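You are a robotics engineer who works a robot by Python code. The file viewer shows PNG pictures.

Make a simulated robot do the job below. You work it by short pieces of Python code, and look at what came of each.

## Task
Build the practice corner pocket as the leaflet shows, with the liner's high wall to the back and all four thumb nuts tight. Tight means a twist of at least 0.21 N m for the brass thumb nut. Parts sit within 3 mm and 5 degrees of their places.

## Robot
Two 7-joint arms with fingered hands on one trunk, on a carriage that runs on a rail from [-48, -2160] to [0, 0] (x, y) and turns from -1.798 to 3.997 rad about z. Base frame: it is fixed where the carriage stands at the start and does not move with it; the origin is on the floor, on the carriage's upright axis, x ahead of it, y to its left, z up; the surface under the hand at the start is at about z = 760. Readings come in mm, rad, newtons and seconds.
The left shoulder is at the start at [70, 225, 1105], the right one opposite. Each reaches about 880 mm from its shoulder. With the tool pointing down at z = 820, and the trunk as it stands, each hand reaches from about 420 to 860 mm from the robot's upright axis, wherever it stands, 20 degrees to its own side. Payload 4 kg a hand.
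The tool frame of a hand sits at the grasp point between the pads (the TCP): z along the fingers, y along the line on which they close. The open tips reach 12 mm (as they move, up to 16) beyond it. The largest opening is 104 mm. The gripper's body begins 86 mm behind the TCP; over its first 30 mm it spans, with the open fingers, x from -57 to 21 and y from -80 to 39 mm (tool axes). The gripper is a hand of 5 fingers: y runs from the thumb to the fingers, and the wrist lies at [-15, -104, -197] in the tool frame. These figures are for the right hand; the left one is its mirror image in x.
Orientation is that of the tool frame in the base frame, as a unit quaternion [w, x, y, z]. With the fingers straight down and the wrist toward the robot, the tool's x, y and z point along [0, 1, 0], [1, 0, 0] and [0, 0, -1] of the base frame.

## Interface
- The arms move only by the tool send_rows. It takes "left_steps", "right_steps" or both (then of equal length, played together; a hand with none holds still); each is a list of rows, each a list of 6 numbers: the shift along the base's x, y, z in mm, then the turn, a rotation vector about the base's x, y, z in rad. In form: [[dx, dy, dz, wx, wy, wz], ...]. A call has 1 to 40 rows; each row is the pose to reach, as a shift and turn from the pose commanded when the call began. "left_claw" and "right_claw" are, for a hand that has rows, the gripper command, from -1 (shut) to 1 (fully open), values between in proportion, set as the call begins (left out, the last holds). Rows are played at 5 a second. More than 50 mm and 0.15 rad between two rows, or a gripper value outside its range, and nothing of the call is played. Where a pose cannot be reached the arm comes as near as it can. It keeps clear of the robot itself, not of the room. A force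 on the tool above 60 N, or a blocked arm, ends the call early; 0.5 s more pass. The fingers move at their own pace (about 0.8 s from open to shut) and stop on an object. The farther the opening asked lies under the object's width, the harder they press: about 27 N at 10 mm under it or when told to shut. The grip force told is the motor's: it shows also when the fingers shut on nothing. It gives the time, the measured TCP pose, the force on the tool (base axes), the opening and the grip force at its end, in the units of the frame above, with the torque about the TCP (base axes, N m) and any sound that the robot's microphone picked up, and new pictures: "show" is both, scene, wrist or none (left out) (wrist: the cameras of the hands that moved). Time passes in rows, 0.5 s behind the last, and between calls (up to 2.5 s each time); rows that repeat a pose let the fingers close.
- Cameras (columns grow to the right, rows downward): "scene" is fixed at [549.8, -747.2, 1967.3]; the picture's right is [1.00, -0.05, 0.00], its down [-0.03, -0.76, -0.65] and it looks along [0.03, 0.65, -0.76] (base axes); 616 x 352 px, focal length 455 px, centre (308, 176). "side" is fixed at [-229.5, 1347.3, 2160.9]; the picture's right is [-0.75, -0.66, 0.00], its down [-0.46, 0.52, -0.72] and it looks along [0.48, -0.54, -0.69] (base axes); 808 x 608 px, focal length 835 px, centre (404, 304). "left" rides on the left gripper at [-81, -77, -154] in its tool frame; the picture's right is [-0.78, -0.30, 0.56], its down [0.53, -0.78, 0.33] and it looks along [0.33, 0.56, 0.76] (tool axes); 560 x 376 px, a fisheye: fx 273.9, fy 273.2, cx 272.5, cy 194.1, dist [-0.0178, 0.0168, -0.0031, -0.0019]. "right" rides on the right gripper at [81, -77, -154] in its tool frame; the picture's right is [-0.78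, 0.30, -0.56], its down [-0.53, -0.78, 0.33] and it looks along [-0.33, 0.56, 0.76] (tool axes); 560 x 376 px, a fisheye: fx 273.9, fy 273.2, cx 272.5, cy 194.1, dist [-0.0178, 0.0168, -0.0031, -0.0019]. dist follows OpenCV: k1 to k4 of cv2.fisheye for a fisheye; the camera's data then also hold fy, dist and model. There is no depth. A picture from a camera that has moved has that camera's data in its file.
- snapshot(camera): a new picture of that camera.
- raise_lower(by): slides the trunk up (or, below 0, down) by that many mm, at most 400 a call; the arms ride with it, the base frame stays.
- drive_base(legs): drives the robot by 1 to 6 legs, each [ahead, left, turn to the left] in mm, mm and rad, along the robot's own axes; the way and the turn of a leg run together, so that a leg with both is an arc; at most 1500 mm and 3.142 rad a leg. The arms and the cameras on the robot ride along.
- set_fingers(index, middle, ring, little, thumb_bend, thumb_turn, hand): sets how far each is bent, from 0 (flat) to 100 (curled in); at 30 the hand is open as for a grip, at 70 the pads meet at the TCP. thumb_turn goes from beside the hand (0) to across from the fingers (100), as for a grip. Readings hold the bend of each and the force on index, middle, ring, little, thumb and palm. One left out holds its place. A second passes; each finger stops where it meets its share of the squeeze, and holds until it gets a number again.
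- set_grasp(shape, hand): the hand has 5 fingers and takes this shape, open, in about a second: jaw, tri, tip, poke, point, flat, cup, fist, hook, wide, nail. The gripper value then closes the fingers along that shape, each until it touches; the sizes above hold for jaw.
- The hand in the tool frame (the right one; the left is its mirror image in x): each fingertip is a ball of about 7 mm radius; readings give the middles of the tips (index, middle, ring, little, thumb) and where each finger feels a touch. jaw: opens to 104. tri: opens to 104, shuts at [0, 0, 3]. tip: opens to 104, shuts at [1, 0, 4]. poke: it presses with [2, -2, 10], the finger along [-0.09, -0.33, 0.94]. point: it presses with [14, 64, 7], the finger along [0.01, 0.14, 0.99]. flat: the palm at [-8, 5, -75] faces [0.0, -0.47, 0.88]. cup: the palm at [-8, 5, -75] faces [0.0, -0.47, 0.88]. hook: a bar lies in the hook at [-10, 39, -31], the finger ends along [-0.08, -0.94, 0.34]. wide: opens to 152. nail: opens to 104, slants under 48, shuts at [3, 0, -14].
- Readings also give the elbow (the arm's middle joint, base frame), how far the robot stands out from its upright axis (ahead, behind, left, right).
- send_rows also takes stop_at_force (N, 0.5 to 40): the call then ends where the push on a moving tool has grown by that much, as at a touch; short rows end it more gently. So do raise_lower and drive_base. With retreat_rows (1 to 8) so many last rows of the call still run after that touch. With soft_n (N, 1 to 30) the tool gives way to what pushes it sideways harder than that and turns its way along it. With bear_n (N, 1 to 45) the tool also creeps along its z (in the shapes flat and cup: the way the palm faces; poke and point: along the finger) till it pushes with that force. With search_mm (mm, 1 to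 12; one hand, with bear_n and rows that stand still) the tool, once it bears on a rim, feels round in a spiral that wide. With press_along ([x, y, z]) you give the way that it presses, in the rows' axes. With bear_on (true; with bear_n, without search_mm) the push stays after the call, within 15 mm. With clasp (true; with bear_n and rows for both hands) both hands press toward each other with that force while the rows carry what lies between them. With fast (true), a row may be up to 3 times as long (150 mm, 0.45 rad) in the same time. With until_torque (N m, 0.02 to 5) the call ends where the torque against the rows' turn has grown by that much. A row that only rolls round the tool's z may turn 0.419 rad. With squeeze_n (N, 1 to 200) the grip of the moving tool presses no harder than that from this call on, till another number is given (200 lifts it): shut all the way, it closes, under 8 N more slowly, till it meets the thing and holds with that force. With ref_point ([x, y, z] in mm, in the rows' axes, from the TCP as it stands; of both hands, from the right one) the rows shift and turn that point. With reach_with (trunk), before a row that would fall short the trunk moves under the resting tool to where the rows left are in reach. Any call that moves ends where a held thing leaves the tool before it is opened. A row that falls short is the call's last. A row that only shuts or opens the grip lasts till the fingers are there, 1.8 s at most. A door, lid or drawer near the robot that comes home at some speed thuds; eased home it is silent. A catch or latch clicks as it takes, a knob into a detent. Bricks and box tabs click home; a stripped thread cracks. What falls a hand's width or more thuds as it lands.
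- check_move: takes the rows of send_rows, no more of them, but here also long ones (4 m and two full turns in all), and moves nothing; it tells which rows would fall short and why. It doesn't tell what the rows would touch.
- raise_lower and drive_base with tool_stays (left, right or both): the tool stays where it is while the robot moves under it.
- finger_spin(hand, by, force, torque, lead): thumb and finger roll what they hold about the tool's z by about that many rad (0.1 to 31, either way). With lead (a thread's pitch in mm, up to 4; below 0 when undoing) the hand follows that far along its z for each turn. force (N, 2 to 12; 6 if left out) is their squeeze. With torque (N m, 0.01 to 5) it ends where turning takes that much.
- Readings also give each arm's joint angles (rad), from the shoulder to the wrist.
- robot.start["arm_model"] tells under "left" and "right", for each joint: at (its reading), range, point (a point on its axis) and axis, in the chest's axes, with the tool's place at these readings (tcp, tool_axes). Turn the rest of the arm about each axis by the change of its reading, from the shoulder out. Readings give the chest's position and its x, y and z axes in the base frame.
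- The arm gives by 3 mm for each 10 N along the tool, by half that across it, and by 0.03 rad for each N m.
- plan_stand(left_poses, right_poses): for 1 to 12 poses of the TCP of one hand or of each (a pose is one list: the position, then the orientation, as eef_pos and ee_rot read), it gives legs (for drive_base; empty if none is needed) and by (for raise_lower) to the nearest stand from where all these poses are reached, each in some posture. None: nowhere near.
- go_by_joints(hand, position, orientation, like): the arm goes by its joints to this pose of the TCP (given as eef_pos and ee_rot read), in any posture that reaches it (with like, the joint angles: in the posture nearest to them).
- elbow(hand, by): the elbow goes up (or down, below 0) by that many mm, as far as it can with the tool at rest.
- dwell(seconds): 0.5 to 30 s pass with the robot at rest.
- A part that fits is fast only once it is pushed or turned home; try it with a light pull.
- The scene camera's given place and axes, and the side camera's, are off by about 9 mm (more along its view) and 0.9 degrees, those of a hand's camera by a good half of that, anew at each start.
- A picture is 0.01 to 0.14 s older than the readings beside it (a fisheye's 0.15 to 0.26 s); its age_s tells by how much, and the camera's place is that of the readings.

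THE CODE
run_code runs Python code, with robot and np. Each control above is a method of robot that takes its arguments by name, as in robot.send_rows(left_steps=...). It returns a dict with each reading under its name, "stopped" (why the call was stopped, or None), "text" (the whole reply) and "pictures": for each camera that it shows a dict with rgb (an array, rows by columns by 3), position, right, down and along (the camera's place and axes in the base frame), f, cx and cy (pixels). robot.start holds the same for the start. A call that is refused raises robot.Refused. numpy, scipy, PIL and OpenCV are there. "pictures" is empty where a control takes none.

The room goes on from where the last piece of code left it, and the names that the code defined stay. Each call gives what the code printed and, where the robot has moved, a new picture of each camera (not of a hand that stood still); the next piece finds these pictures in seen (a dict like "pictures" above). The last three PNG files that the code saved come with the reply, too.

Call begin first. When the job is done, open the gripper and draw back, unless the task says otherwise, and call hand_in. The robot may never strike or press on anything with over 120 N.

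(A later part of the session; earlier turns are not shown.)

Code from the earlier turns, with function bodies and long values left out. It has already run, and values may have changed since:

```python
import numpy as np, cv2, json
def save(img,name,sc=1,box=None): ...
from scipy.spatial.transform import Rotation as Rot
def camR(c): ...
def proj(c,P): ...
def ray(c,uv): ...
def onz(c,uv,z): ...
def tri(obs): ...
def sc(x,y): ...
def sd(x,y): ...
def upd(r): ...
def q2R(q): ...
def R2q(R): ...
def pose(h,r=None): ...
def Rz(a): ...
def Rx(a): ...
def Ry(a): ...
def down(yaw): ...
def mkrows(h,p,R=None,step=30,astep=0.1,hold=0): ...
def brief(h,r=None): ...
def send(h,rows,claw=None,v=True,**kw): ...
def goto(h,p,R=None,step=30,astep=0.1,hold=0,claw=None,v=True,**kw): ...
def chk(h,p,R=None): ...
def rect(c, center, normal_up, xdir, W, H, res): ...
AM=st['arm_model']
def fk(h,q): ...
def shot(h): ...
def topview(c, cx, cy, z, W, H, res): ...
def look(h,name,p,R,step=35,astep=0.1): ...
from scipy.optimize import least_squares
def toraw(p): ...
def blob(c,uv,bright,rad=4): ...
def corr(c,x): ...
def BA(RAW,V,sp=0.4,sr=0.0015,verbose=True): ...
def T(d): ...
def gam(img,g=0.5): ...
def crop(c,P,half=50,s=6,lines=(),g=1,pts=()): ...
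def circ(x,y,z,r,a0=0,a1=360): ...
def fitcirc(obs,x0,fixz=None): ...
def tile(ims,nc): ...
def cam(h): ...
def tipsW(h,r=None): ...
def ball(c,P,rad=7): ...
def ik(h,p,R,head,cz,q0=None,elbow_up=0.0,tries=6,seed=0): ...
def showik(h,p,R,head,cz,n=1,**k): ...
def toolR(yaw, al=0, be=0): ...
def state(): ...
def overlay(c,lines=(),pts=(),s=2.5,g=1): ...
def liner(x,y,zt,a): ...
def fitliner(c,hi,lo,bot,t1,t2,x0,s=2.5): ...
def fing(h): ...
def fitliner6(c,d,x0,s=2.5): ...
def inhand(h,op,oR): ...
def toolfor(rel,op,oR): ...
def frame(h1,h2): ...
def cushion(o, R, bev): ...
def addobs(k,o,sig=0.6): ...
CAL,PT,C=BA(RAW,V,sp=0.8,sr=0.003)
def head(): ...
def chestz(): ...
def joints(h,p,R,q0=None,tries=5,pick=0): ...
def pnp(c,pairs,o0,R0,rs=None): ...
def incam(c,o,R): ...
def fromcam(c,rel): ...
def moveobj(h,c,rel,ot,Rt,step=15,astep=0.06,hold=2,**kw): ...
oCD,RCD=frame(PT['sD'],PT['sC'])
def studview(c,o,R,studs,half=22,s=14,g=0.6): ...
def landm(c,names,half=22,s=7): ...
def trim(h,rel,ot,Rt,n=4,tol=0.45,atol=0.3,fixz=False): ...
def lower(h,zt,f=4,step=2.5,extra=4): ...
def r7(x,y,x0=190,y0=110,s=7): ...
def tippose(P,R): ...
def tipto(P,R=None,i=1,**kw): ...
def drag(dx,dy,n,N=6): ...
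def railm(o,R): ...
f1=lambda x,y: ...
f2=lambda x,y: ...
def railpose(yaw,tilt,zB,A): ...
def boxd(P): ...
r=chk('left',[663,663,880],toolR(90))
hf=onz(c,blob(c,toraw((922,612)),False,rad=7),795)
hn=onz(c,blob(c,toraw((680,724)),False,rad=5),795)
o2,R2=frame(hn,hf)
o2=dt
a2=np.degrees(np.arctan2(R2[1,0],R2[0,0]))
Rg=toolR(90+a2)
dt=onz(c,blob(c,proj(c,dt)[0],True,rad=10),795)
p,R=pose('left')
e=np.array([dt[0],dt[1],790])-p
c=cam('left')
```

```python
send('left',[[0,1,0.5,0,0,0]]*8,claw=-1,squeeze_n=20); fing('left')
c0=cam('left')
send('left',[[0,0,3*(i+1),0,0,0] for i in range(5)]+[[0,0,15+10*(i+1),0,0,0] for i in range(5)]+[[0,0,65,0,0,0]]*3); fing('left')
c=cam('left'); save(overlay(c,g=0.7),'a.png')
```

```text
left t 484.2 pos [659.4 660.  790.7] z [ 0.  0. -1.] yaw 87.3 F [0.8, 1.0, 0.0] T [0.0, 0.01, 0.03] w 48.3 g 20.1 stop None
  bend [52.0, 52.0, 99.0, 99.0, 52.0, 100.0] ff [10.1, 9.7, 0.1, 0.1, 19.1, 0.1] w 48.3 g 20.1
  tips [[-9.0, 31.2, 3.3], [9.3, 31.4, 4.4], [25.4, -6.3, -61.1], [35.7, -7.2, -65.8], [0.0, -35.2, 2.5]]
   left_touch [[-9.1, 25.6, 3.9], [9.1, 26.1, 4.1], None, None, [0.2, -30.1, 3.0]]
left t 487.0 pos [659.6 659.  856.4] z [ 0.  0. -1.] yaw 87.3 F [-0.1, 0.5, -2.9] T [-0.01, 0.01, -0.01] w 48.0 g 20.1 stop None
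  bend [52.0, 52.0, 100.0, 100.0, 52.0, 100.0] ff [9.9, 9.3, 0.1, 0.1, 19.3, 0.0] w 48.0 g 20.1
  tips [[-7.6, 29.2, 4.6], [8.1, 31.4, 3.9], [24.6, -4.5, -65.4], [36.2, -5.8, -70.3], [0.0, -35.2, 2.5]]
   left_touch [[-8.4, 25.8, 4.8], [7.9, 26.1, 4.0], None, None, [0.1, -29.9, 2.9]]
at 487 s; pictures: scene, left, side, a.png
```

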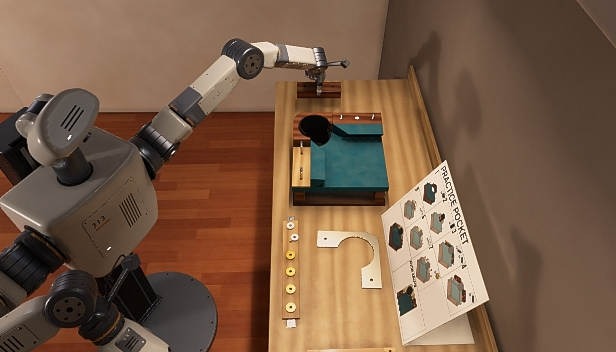

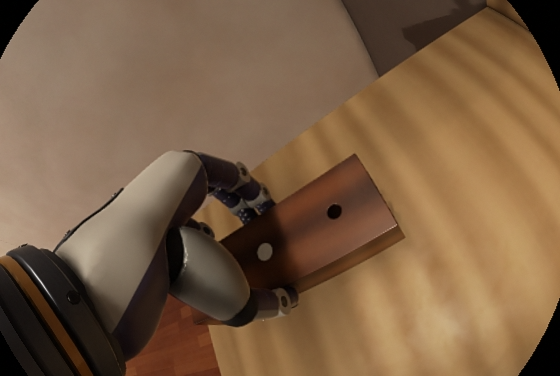

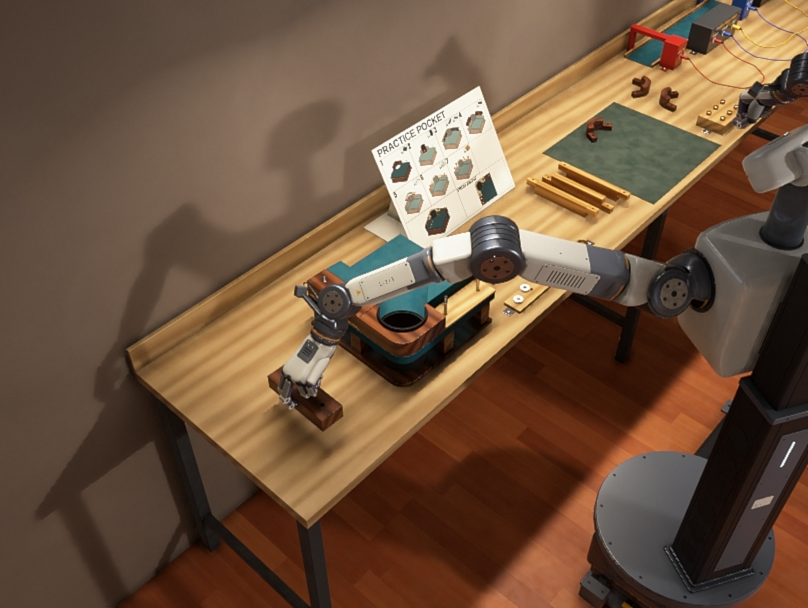

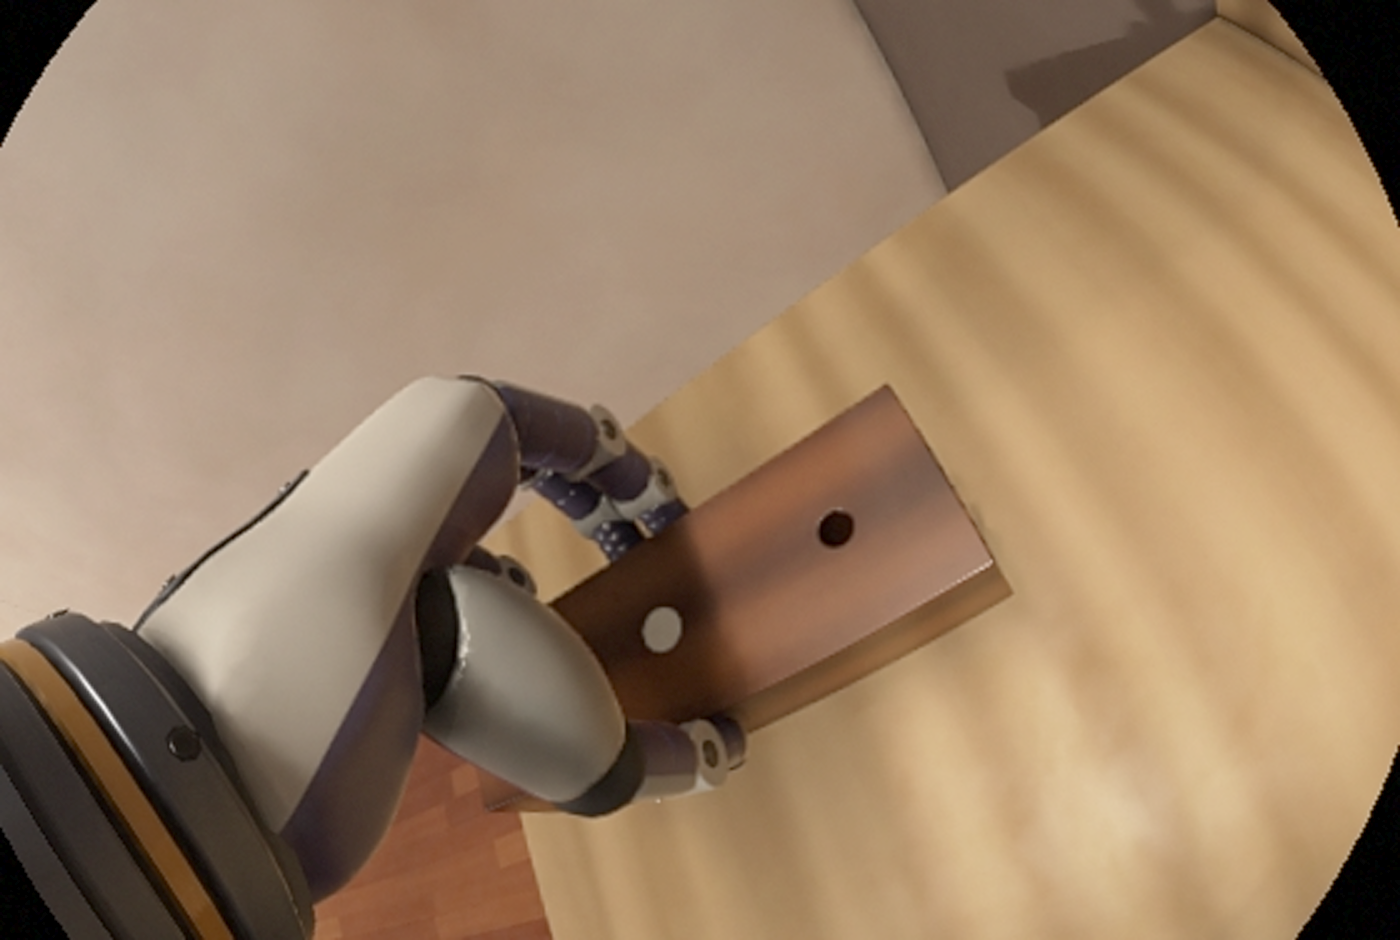

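```python
upd(robot.raise_lower(by=130)); state()
goto('left',[660,480,1010],toolR(45),step=25,astep=0.07)
upd(robot.drive_base(legs=[[0,0,float(np.radians(22))]])); state()
r=chk('left',[575.5,245.3,1000],toolR(-3))
```

```text
base [-2.8, -1.1, -0.56] deg -32.1 chest [0.1, 0.3, 1211.8] stop None
   left [660.1, 659.4, 984.9] q [-0.56, 2.03, -0.866, 0.899, 2.302, -0.744, 1.332] elb [415.7, 374.1, 1324.8]
   right [287.0, -446.9, 1229.4] q [2.335, 1.023, -1.752, 2.061, -1.553, 1.473, -2.119] elb [-86.4, -539.0, 1342.6]
left t 491.9 pos [ 661.1  479.7 1010.7] z [-0. -0. -1.] yaw 45.2 F [-1.1, 0.3, -2.3] T [-0.03, 0.0, 0.01] w 46.5 g 20.2 stop None
base [-4.6, -3.3, -0.175] deg -10.0 chest [0.3, -1.3, 1214.9] stop None
   left [430.2, 691.7, 1011.9] q [-0.386, 2.438, -0.995, 1.655, 2.04, -0.148, 1.255] elb [249.2, 421.9, 1442.2]
   right [434.8, -307.3, 1230.6] q [2.334, 1.025, -1.754, 2.065, -1.557, 1.471, -2.115] elb [121.6, -534.9, 1345.8]
every row is in reach
left fingertips at the last pose, as now bent (base frame): [[606.0, 236.0, 996.0], [607.0, 253.0, 996.0], [572.0, 272.0, 1066.0], [573.0, 284.0, 1070.0], [541.0, 247.0, 997.0]]
at 494 s; pictures: scene, right, left, side
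```

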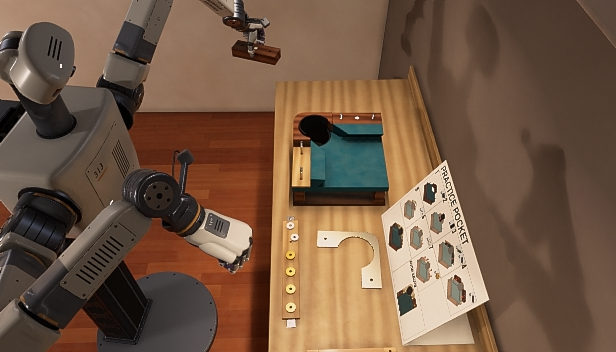

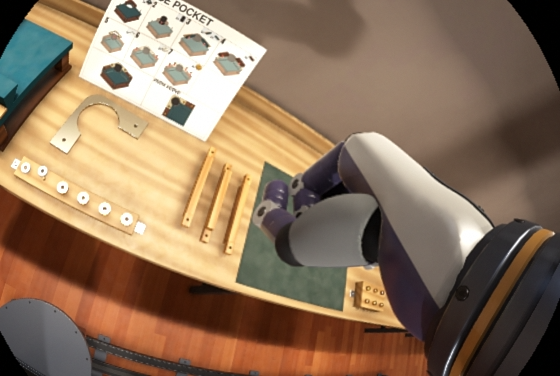

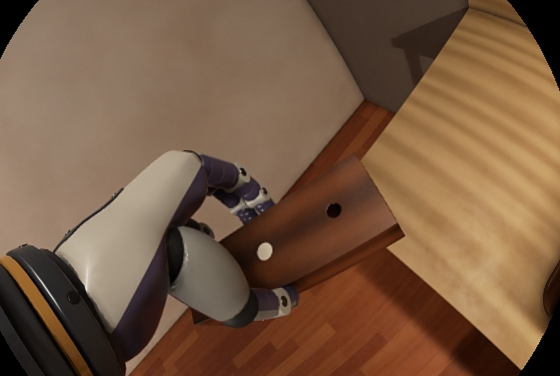

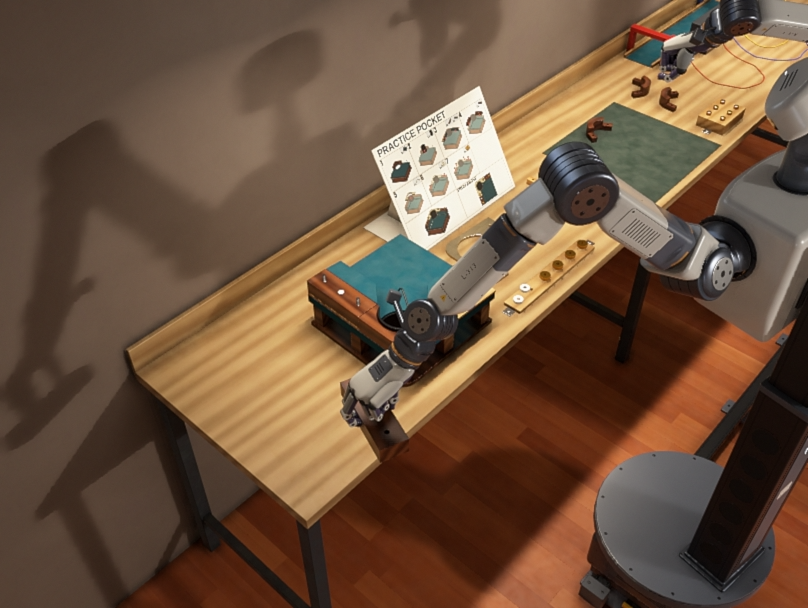

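```python
goto('left',[560,450,1010],toolR(25),step=25,astep=0.07)
goto('left',[630,245,985],toolR(-3),step=20,astep=0.06,hold=3); state()
cS=cam('left'); save(overlay(cS,[circ(*PT[n],4) for n in['sC','sD']],g=0.7),'a.png')
```

```text
left t 496.5 pos [ 558.9  450.1 1010.2] z [-0.  0. -1.] yaw 25.1 F [-0.6, -0.2, -2.4] T [0.03, 0.04, -0.01] w 46.4 g 19.9 stop None
left t 499.5 pos [631.  244.8 984.4] z [-0.   -0.01 -1.  ] yaw -3.1 F [-0.2, -0.3, -2.3] T [0.0, -0.02, -0.01] w 46.1 g 20.5 stop None
base [-4.5, -3.2, -0.173] deg -9.9 chest [-0.6, 0.0, 1215.5] stop None
   left [631.0, 244.8, 984.4] q [-0.749, 2.337, 0.281, 1.864, 1.166, -0.501, 1.342] elb [322.2, 415.8, 1378.8]
   right [433.2, -305.8, 1231.1] q [2.332, 1.025, -1.754, 2.066, -1.557, 1.47, -2.115] elb [121.6, -534.9, 1345.8]
at 500 s; pictures: scene, left, side, a.png
```

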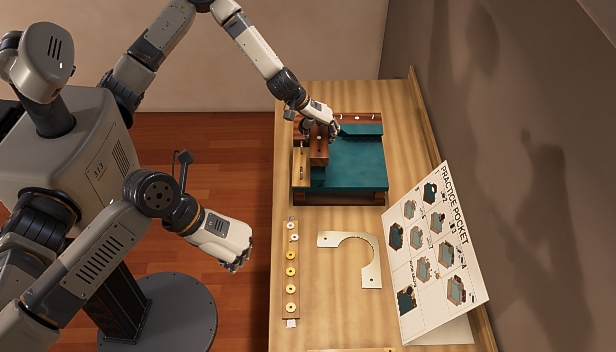

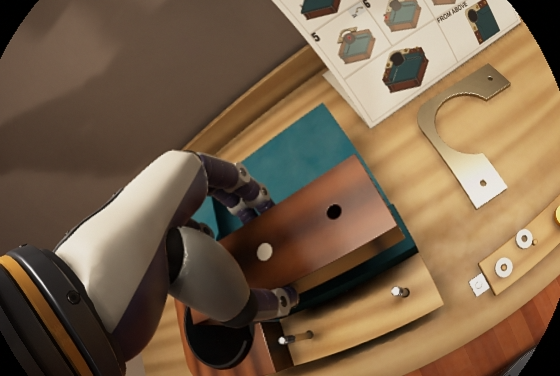

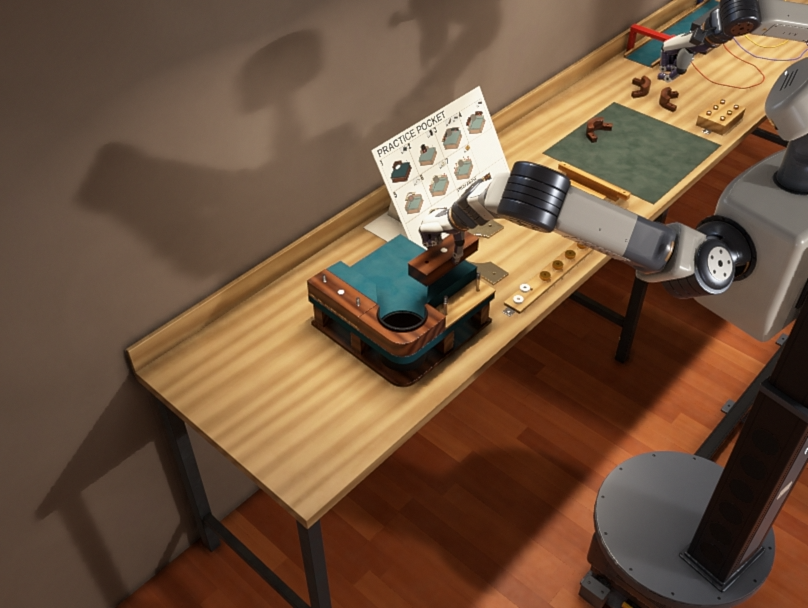

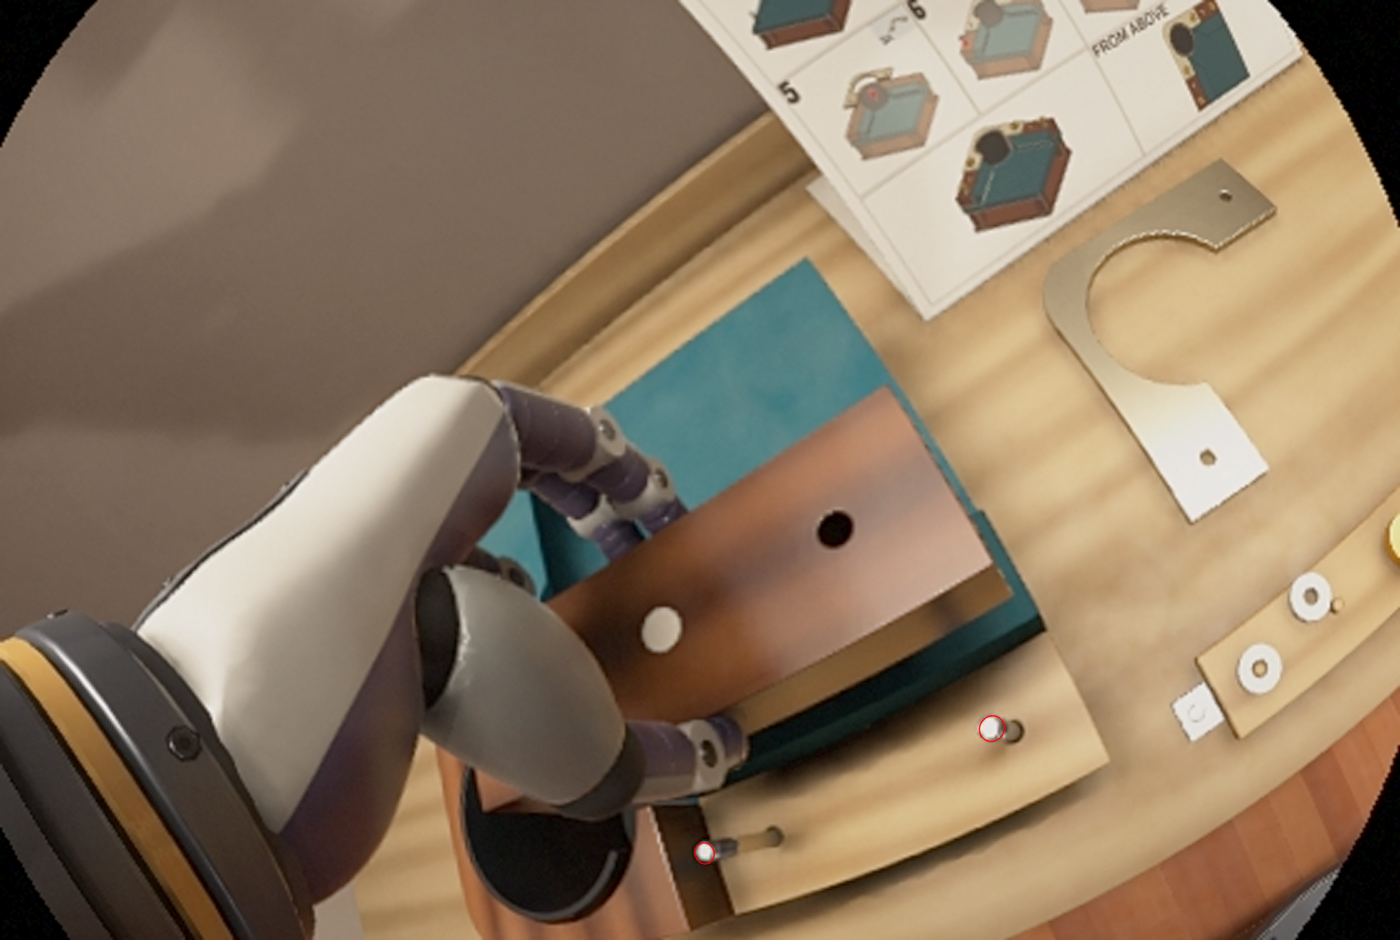

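```python
c=cS; tp,tR=pose('left')
ud=blob(c,toraw((662,630)),True,rad=11); uh=blob(c,toraw((835,528)),False,rad=9); print(ud,uh)
pairs=[((0,0,0),ud,0.3),((55,0,0),uh,0.3),((85,28,0),toraw((889,385)),0.6),((85,-28,0),toraw((994,562)),0.6),((85,-28,-35),toraw((1013,595)),0.6),((-85,-28,0),toraw((483,809)),0.8)]
o,R=pnp(c,pairs,tp+[0,0,5],Rz(-93),rs=0.02); print(o-tp,np.degrees(Rot.from_matrix(R@Rz(-93).T).as_rotvec()))
rel=incam(c,o,R)
ims=[crop(c,o+R@np.array(x,float),16,14,railm(o,R),0.7,[o+R@np.array(x,float)]) for x in[(0,0,0),(55,0,0),(85,28,0),(85,-28,-17),(-85,-28,0),(40,-28,-17)]]
ims+=[crop(c,PT[n],16,14,[circ(*PT[n],4)],0.9,[PT[n],np.r_[PT[n][:2],866]]) for n in['sC','sD']]
save(tile(ims,4),'a.png')
# prior from the bench picture
hb=onz(c0,blob(c0,uh,False,rad=9),795); db=onz(c0,blob(c0,ud,True,rad=11),795); print(db,hb,np.linalg.norm(db-hb)); ob,Rb=frame(db,hb); ob,Rb=fromcam(c,incam(c0,db,Rb)); print(ob-tp,np.degrees(Rot.from_matrix(Rb@Rz(-93).T).as_rotvec()))
print(blob(c0,ud,True,rad=11),blob(c0,uh,False,rad=9))
```

```text
[264.85 251.13] [333.65 211.49]
pnp d [ 0.53  2.93 -1.23] [-0.09  0.49 -0.61] res [-0.1  0.2  0.7 -0.3 -0.4 -0.4 -0.5  0.3 -0.3  0.2  0.   0.1]
[0.53 2.93 3.77] [-0.09  0.49 -0.61]
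[658.62 657.12 795.  ] [713.86 654.35 795.  ] 55.30313959200464
[1.31 3.52 3.89] [-0.19  0.18 -0.13]
[263.71 250.6 ] [332.54 210.01]
at 500 s; pictures: a.png
```

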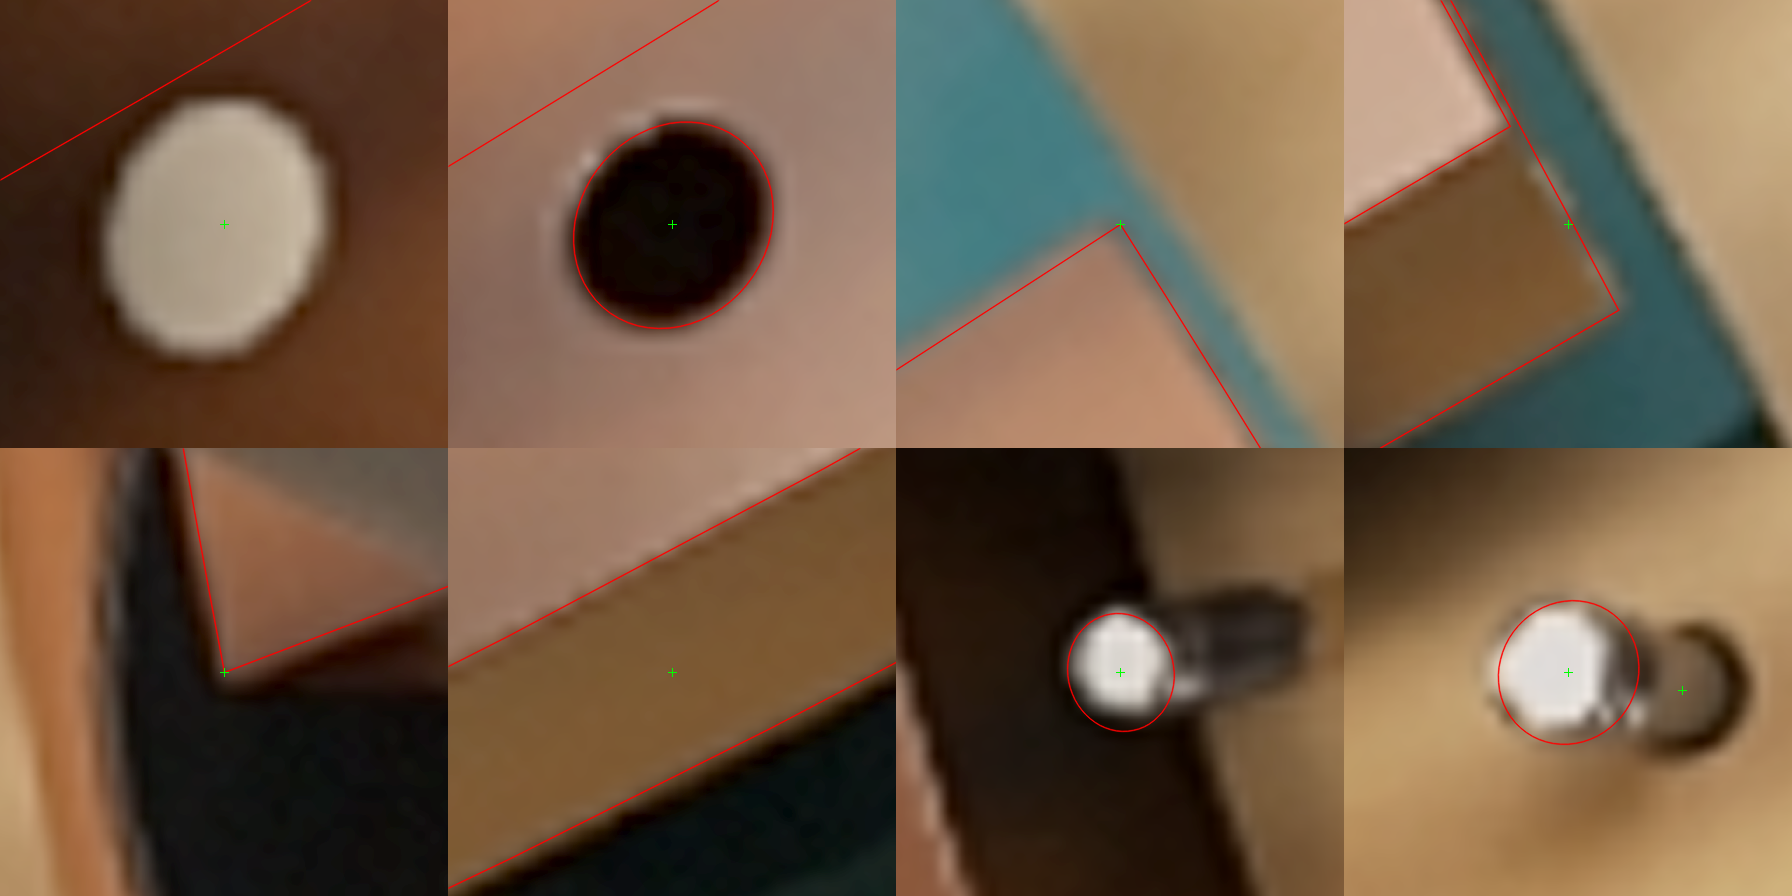

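```python
Rr2=Rz(-92.9)
send('left',[[0,0,0,0,0,0]]*2,squeeze_n=200)
moveobj('left',cS,rel,np.r_[oCD[:2],0]+[40,-2,921+35+7],Rr2,step=8,hold=3)
upd(robot.dwell(seconds=0.5))
cR=cam('left'); o,R=fromcam(cR,rel); print(o,np.degrees(Rot.from_matrix(R@Rr2.T).as_rotvec()))
print(blob(cR,ud,True,rad=11),blob(cR,uh,False,rad=9))
save(overlay(cR,[circ(*PT[n],4) for n in['sC','sD']],g=0.7),'a.png')
ims=[crop(cR,PT[n]-[0,0,20],24,18,[circ(*PT[n],4),circ(*PT[n][:2],866,4.8)],0.8,[PT[n],np.r_[PT[n][:2],866]]) for n in['sC','sD']]
save(tile(ims,2),'b.png')
```

```text
left t 500.2 pos [631.  244.7 984.3] z [-0.   -0.01 -1.  ] yaw -3.1 F [-0.1, -0.3, -2.9] T [-0.02, 0.01, 0.03] w 43.8 g 27.1 stop None
left t 501.6 pos [615.6 241.7 959.5] z [ 0.01 -0.01 -1.  ] yaw -2.4 F [0.3, -0.4, -2.1] T [-0.01, -0.04, 0.01] w 43.4 g 27.3 stop None
[615.08 242.13 965.68] [-0.14 -0.01 -0.25]
[265.64 251.01] [333.93 210.24]
at 502 s; pictures: scene, left, side, a.png, b.png
```

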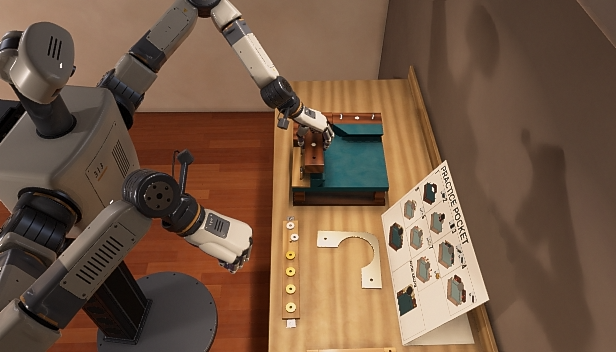

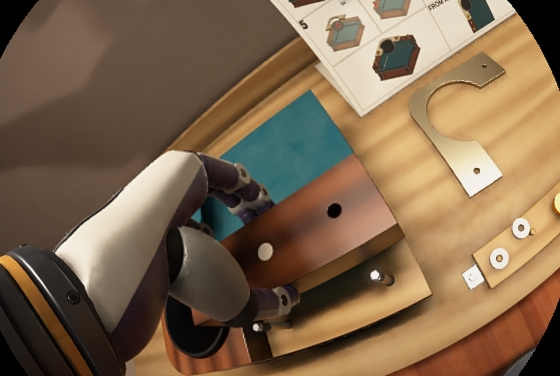

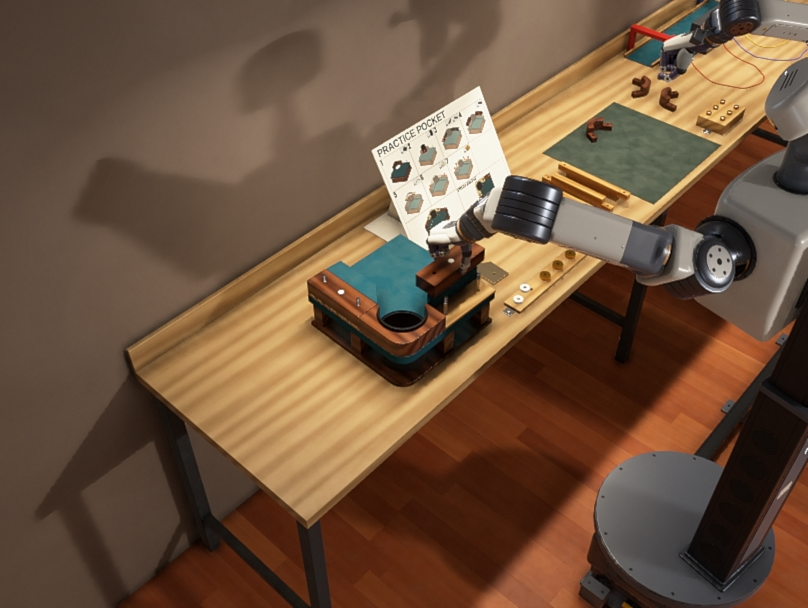

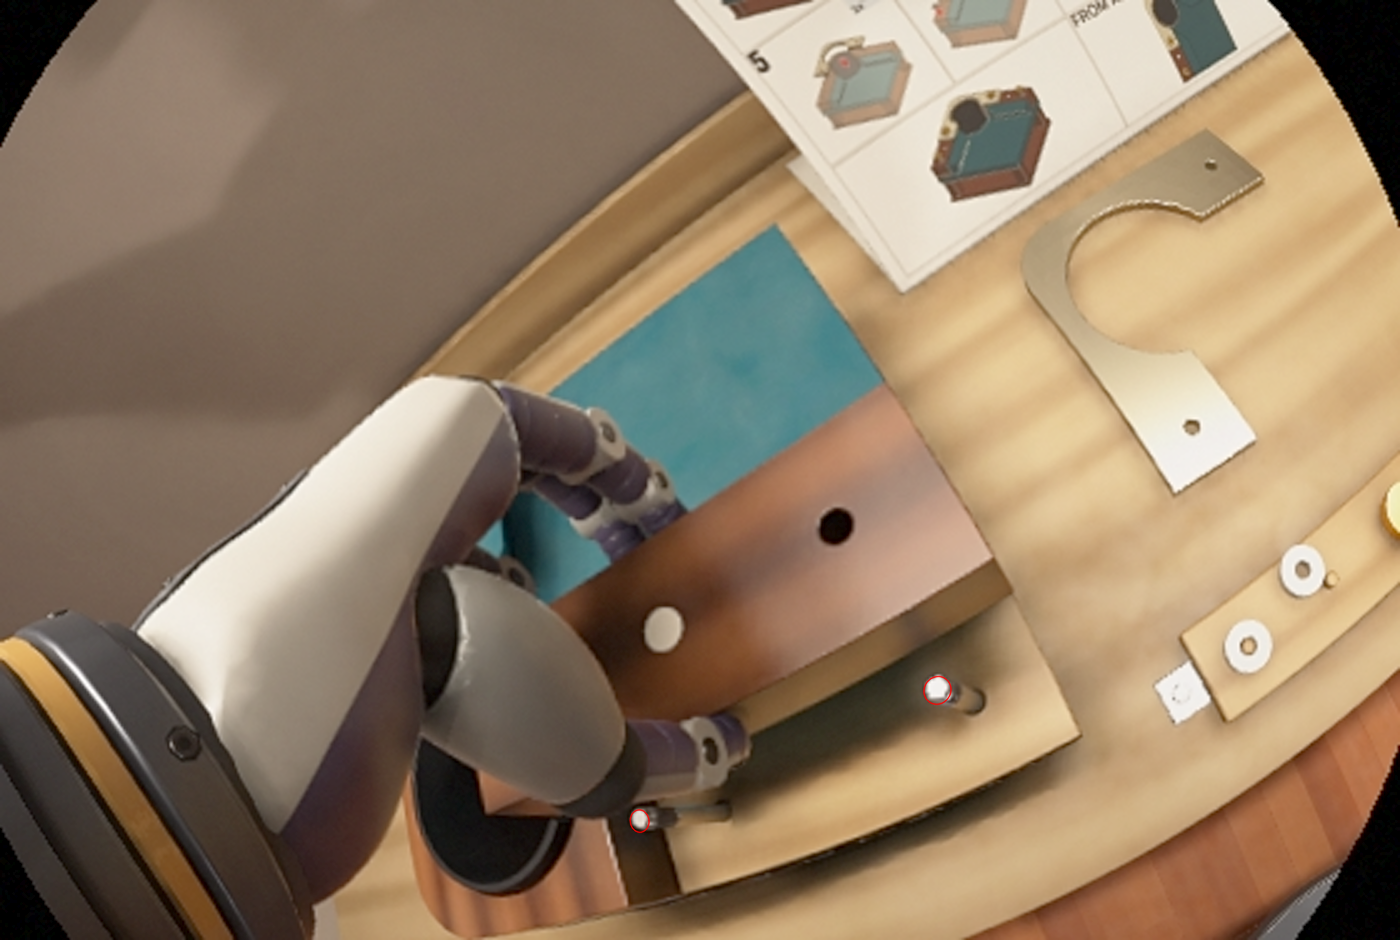

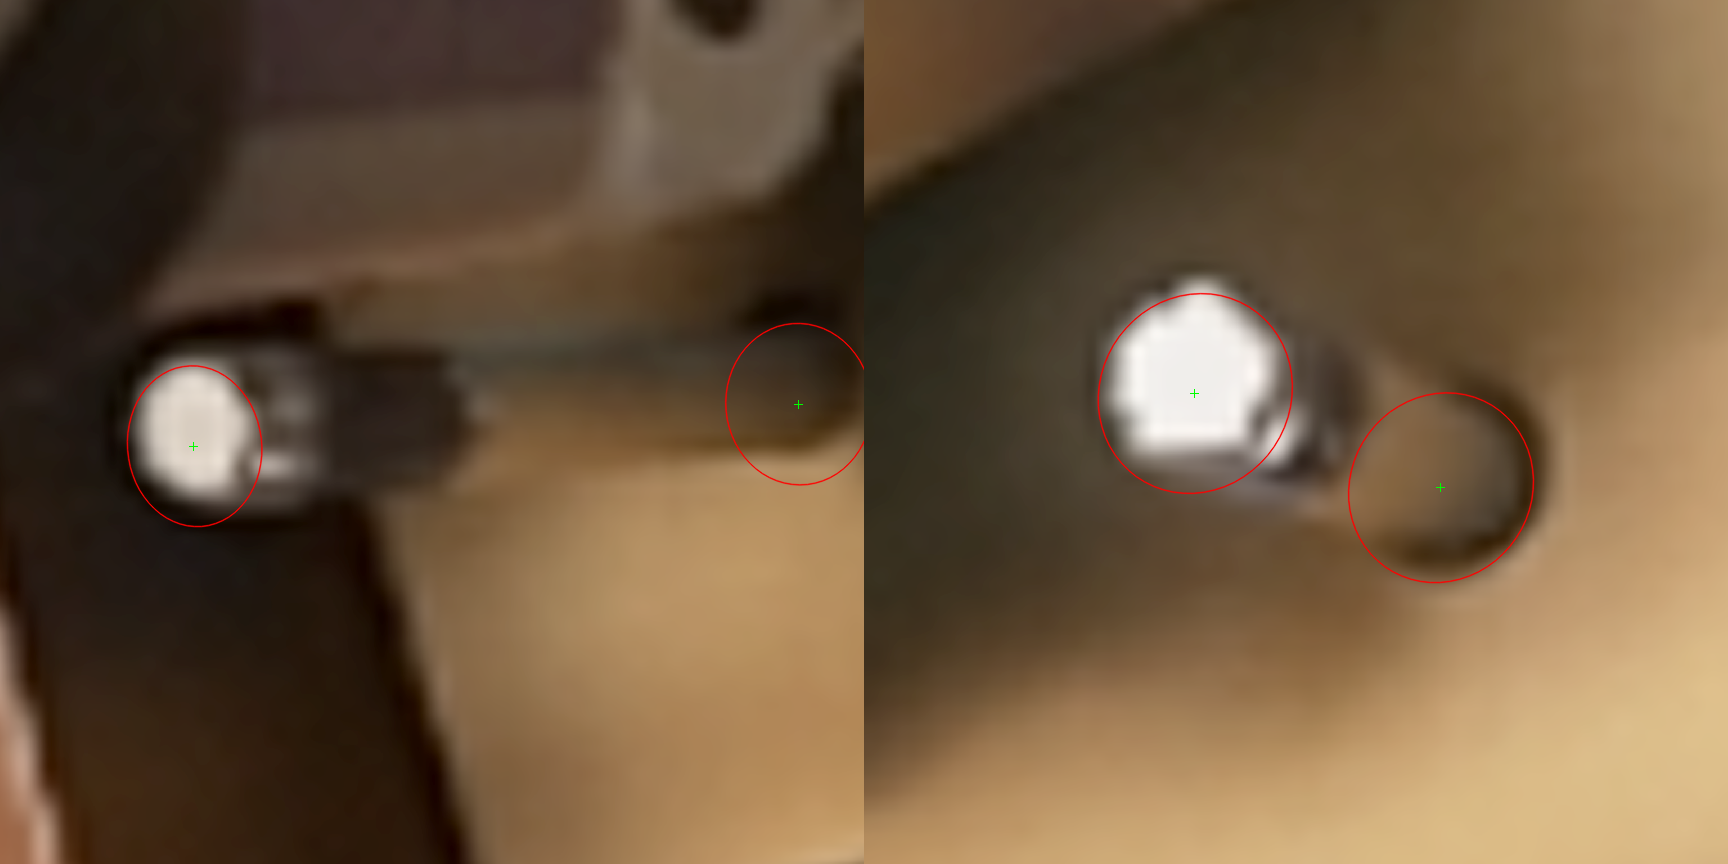

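```python
def gray(im): return cv2.cvtColor(im,cv2.COLOR_RGB2GRAY).astype(np.float32)
def patchshift(c1,c2,P,W=24,res=4,srch=4):
    a=gray(topview(c1,P[0],P[1],P[2],W,W,res)); b=gray(topview(c2,P[0],P[1],P[2],W+2*srch,W+2*srch,res))
    m=cv2.matchTemplate(b,a,cv2.TM_CCOEFF_NORMED); j,i=np.unravel_index(np.argmax(m),m.shape); q=m[j,i]
    if not(0<j<m.shape[0]-1 and 0<i<m.shape[1]-1): return None,0
    di=0.5*(m[j,i-1]-m[j,i+1])/(m[j,i-1]-2*q+m[j,i+1]); dj=0.5*(m[j-1,i]-m[j+1,i])/(m[j-1,i]-2*q+m[j+1,i])
    return np.array([-(j+dj-srch*res)/res,-(i+di-srch*res)/res,0]),q
def register(cref,c,LM,v=True,qmin=0.8):
    Ps=[];U=[]
    for P,W in LM:
        d,q=patchshift(cref,c,P,W)
        if v: print('   lm',np.round(P),None if d is None else np.round(d[:2],2),round(float(q),2))
        if d is not None and q>qmin: Ps.append(P); U.append(proj(c,P+d)[0])
    Ps=np.array(Ps);U=np.array(U)
    s=least_squares(lambda x:np.r_[((proj(corr(c,x),Ps)-U)/0.25).ravel(),x[:3]/0.8,x[3:]/0.002],np.zeros(6),loss='soft_l1')
    if v: print('   reg',np.round(s.x[:3],2),np.round(s.x[3:]*1000,2),'rms px',np.round(np.sqrt(np.mean((s.fun[:-6]*0.25)**2)),2),len(Ps))
    return corr(c,s.x)
def refit(c,pairs0,rel):
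    # update in-hand pose from the two blobs
    o,R=fromcam(c,rel); u1=blob(c,proj(c,o)[0],True,rad=11); u2=blob(c,proj(c,o+R@[55,0,0])[0],False,rad=9)
    d1=u1-pairs0[0][1]; d2=u2-pairs0[1][1]
    pr=[(m,u+d1+(d2-d1)*m[0]/55,s) for m,u,s in pairs0]
    o,R=pnp(c,pr,o,R,rs=0.02); return incam(c,o,R)
rel=refit(cR,pairs,rel)
uC=proj(cR,PT['sC'])[0]+np.array([-1,-14])/18; uD=proj(cR,PT['sD'])[0]+np.array([-1,-16])/18
for z in (921,922): print(z,onz(cR,uC,z),onz(cR,uD,z),np.linalg.norm(onz(cR,uC,z)-onz(cR,uD,z)))
print('base D',onz(cR,proj(cR,np.r_[PT['sD'][:2],866])[0]+np.array([8,-14])/18,866),'base C',onz(cR,proj(cR,np.r_[PT['sC'][:2],866])[0]+np.array([0,-30])/18,866))
LM=[(onz(cR,toraw(u),z),W) for u,z,W in[((1080,737),866,14),((1191,427),765,22),((1210,164),765,26),((1248,646),778,30),((1302,570),778,30),((1182,692),763,26),((777,225),859.5,26),((628,908),901,14),((903,292),761,30),((1177,492),765,24)]]
cc=register(cR,cS,LM)
```

```text
pnp d [-0.06 -0.47 -0.21] [-0.31 -0.15  0.63] res [-0.3 -0.   0.6  0.1 -1.3  0.5  0.2 -0.1  0.6 -0.  -0.1 -0.7]
921 [579.36 301.16 921.  ] [573.62 190.6  921.  ] 110.70726676181009
922 [579.14 300.43 922.  ] [573.42 190.44 922.  ] 110.13933122283593
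base D [573.22 189.99 866.  ] base C [579.97 299.48 866.  ]
   lm [541. 162. 866.] [-0.03  0.99] 0.93
   lm [641.  25. 765.] [-0.41  1.72] 0.96
   lm [ 767. -126.  765.] [-1.01  3.06] 0.91
   lm [533.  72. 778.] [0.09 1.49] 0.98
   lm [545.  28. 778.] [0.03 1.73] 0.98
   lm [534. 109. 763.] [0.09 1.25] 0.97
   lm [847. 146. 860.] [-3.54  1.39] 0.83
   lm [552. 334. 901.] None 0.0
   lm [833. 104. 761.] [-1.91  1.48] 0.98
   lm [618.  55. 765.] [-0.42  1.68] 0.98
   reg [-0.35 -0.98 -2.02] [-1.58  0.3  -0.27] rms px 0.12 9
at 502 s; pictures: none, as the robot has not moved
```

```python
sC2=np.array([579.2,300.2,922.2]); sD2=np.array([573.35,190.3,922.2]); aCD=np.degrees(np.arctan2(*(sD2-sC2)[1::-1])); print(aCD)
def railtarget(yaw,tilt,P):
    Rr=Rz(yaw)@Ry(tilt); return np.array(P,float)-Rr@[55,0,-35],Rr
def servo(h,rel,ot,Rt,cref,LM,n=6,tol=0.3,atol=0.25,ztol=1.0,pts=(),gain=0.9):
    for i in range(n+1):
        c0_=cam(h); c=register(cref,c0_,LM,v=False); o,R=fromcam(c,rel); e=ot-o; w=Rot.from_matrix(Rt@R.T).as_rotvec()
        errs=[ot+Rt@np.array(p,float)-(o+R@np.array(p,float)) for p in pts] or [e]
        print(' servo',[np.round(x,2) for x in errs],np.round(np.degrees(w),2))
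        if i==n or (all(np.linalg.norm(x[:2])<tol and abs(x[2])<ztol for x in errs) and np.degrees(np.linalg.norm(w))<2*atol): return c
        tp,tR=pose(h); d=e+np.cross(w,tp-o)
        send(h,[list(np.r_[d,w]*gain)]*3,v=False)
ot,Rt=railtarget(aCD,2,sD2+[0,0,3.5])
moveobj('left',cR,rel,ot+[0,0,2],Rt,step=8,hold=3)
c=register(cR,cam('left'),LM)
c=servo('left',rel,ot,Rt,cR,LM,pts=[(55,0,-35),(-55,0,-35)])
o,R=fromcam(c,rel); print(blob(c,ud,True,rad=11),blob(c,uh,False,rad=9))
save(overlay(c,railm(o,R),[p for p,w in LM],g=0.7),'a.png')
```

```text
-93.04699066848237
left t 503.8 pos [577.1 244.5 959.9] z [ 0.01  0.04 -1.  ] yaw -2.9 F [0.2, 0.1, -3.2] T [-0.04, 0.0, -0.01] w 43.4 g 27.4 stop None
   lm [541. 162. 866.] [-0.43 -0.6 ] 0.75
   lm [641.  25. 765.] [ 0.22 -0.09] 0.98
   lm [ 767. -126.  765.] [ 0.84 -0.04] 0.96
   lm [533.  72. 778.] [ 0.12 -0.69] 0.97
   lm [545.  28. 778.] [ 0.15 -0.5 ] 0.98
   lm [534. 109. 763.] [-0.24 -0.7 ] 0.96
   lm [847. 146. 860.] [-1.68 -0.1 ] 0.84
   lm [552. 334. 901.] [ 1.84 -0.1 ] 0.4
   lm [833. 104. 761.] [-0.16  0.36] 0.98
   lm [618.  55. 765.] [ 0.02 -0.56] 0.96
   reg [-0.44  0.05 -0.17] [-1.37  0.43 -2.62] rms px 0.14 8
 servo [array([ 0.16, -0.43, -2.29]), array([ 0.23, -0.43, -2.43])] [-0.07  0.17 -0.03]
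 servo [array([ 0.08, -0.77, -0.4 ]), array([ 0.02, -0.76, -0.56])] [-0.08  0.1   0.03]
 servo [array([0.4 , 0.17, 1.  ]), array([0.35, 0.17, 0.91])] [-0.06 -0.31  0.01]
 servo [array([-0.32,  0.22, -0.25]), array([-0.27,  0.22, -0.3 ])] [-0.02  0.12 -0.02]
 servo [array([-0.54, -0.04,  0.55]), array([-0.57, -0.04,  0.41])] [-0.07  0.08  0.02]
 servo [array([-0.73,  0.13,  0.48]), array([-0.77,  0.14,  0.29])] [-0.09  0.11  0.03]
 servo [array([ 0.15,  0.63, -1.05]), array([ 0.19,  0.62, -1.02])] [ 0.02  0.1  -0.02]
[266.02 250.98] [334.   210.51]
at 508 s; pictures: scene, left, side, a.png
```

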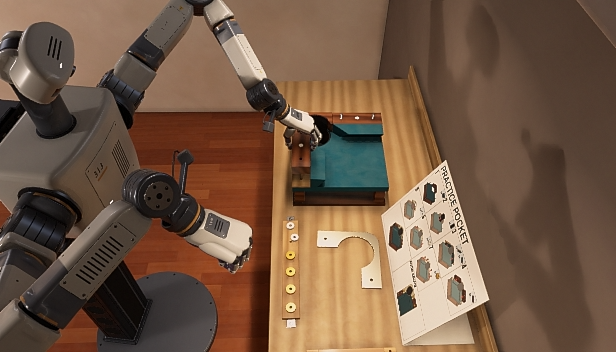

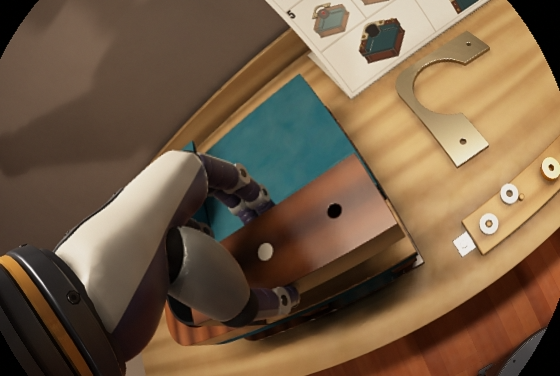

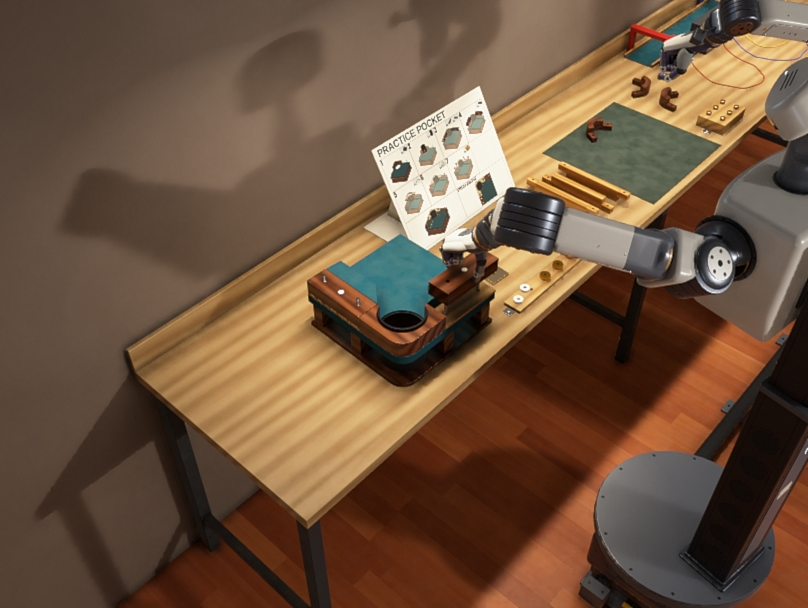

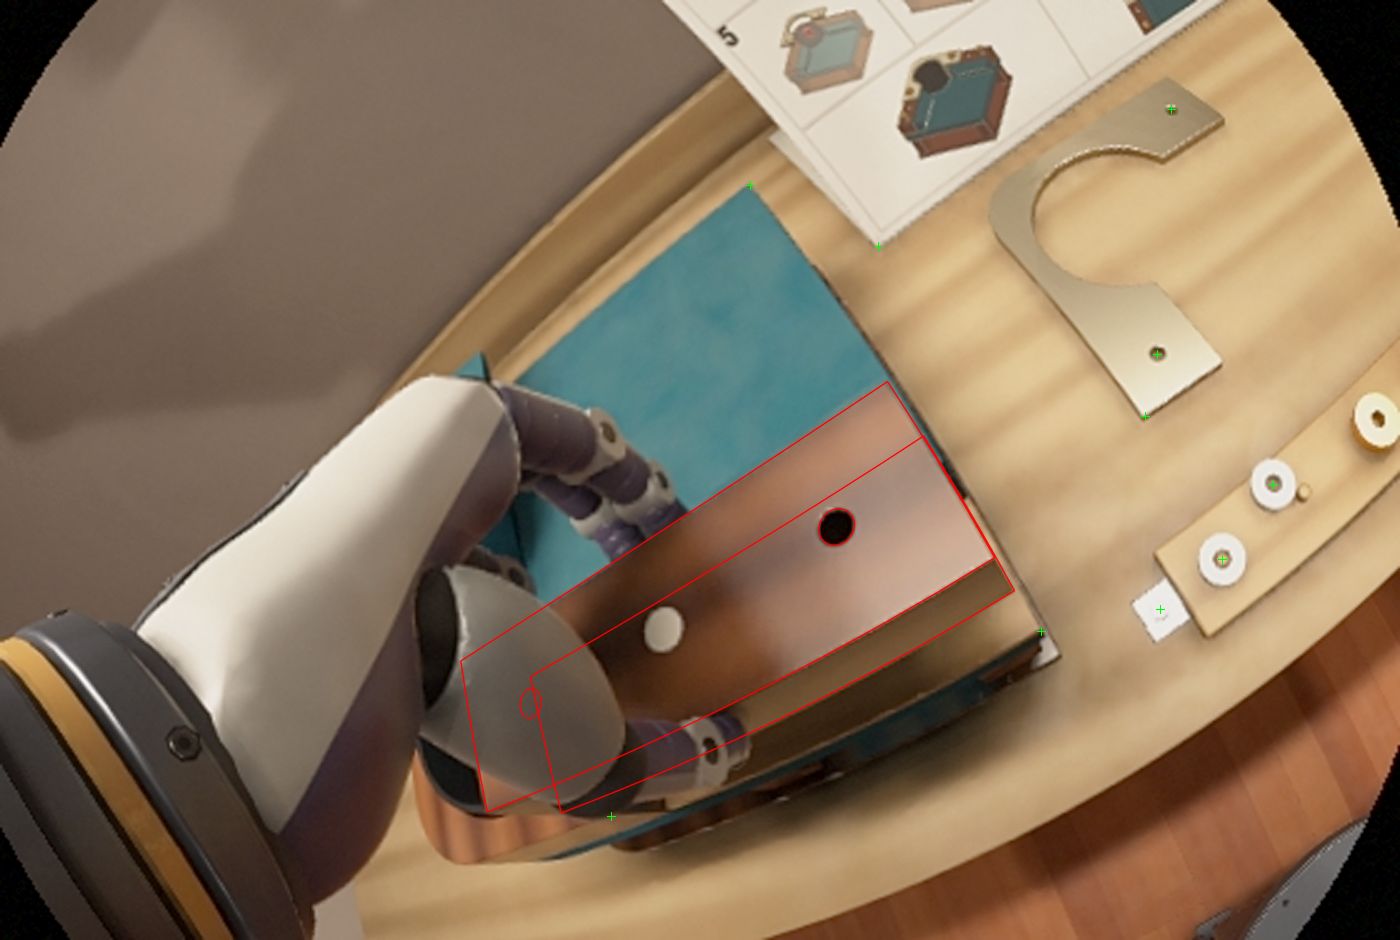

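```python
def where(h='left',pts=[(55,0,-35),(-55,0,-35)],tg=None):
    c=register(cR,cam(h),LM,v=False); o,R=fromcam(c,rel)
    for p,t in zip(pts,tg or [sD2,sC2]): print('   off',np.round(o+R@np.array(p,float)-t,2))
    print('   rot',np.round(np.degrees(Rot.from_matrix(R@Rz(aCD).T).as_rotvec()),2),'blobs',blob(c,ud,True,rad=11),blob(c,uh,False,rad=9)); return c
send('left',[[0.1,0.4,-0.8*(i+1),0,0,0] for i in range(9)],stop_at_force=2)
upd(robot.dwell(seconds=0.5)); brief('left'); c=where()
```

```text
left t 510.7 pos [575.3 246.2 948.9] z [ 0.01  0.03 -1.  ] yaw -2.8 F [-0.5, 0.4, -1.4] T [0.0, -0.01, -0.01] w 44.0 g 26.9 stop None
left t 511.2 pos [575.3 246.2 948.9] z [ 0.01  0.03 -1.  ] yaw -2.8 F [-0.2, -0.3, -2.7] T [0.01, -0.05, 0.04] w 44.0 g 27.7 stop None
   off [-0.67  0.94 -3.83]
   off [-0.71  0.83 -0.48]
   rot [ 1.74 -0.02  0.02] blobs [265.9  250.89] [333.92 210.4 ]
at 511 s; pictures: scene, left, side
```

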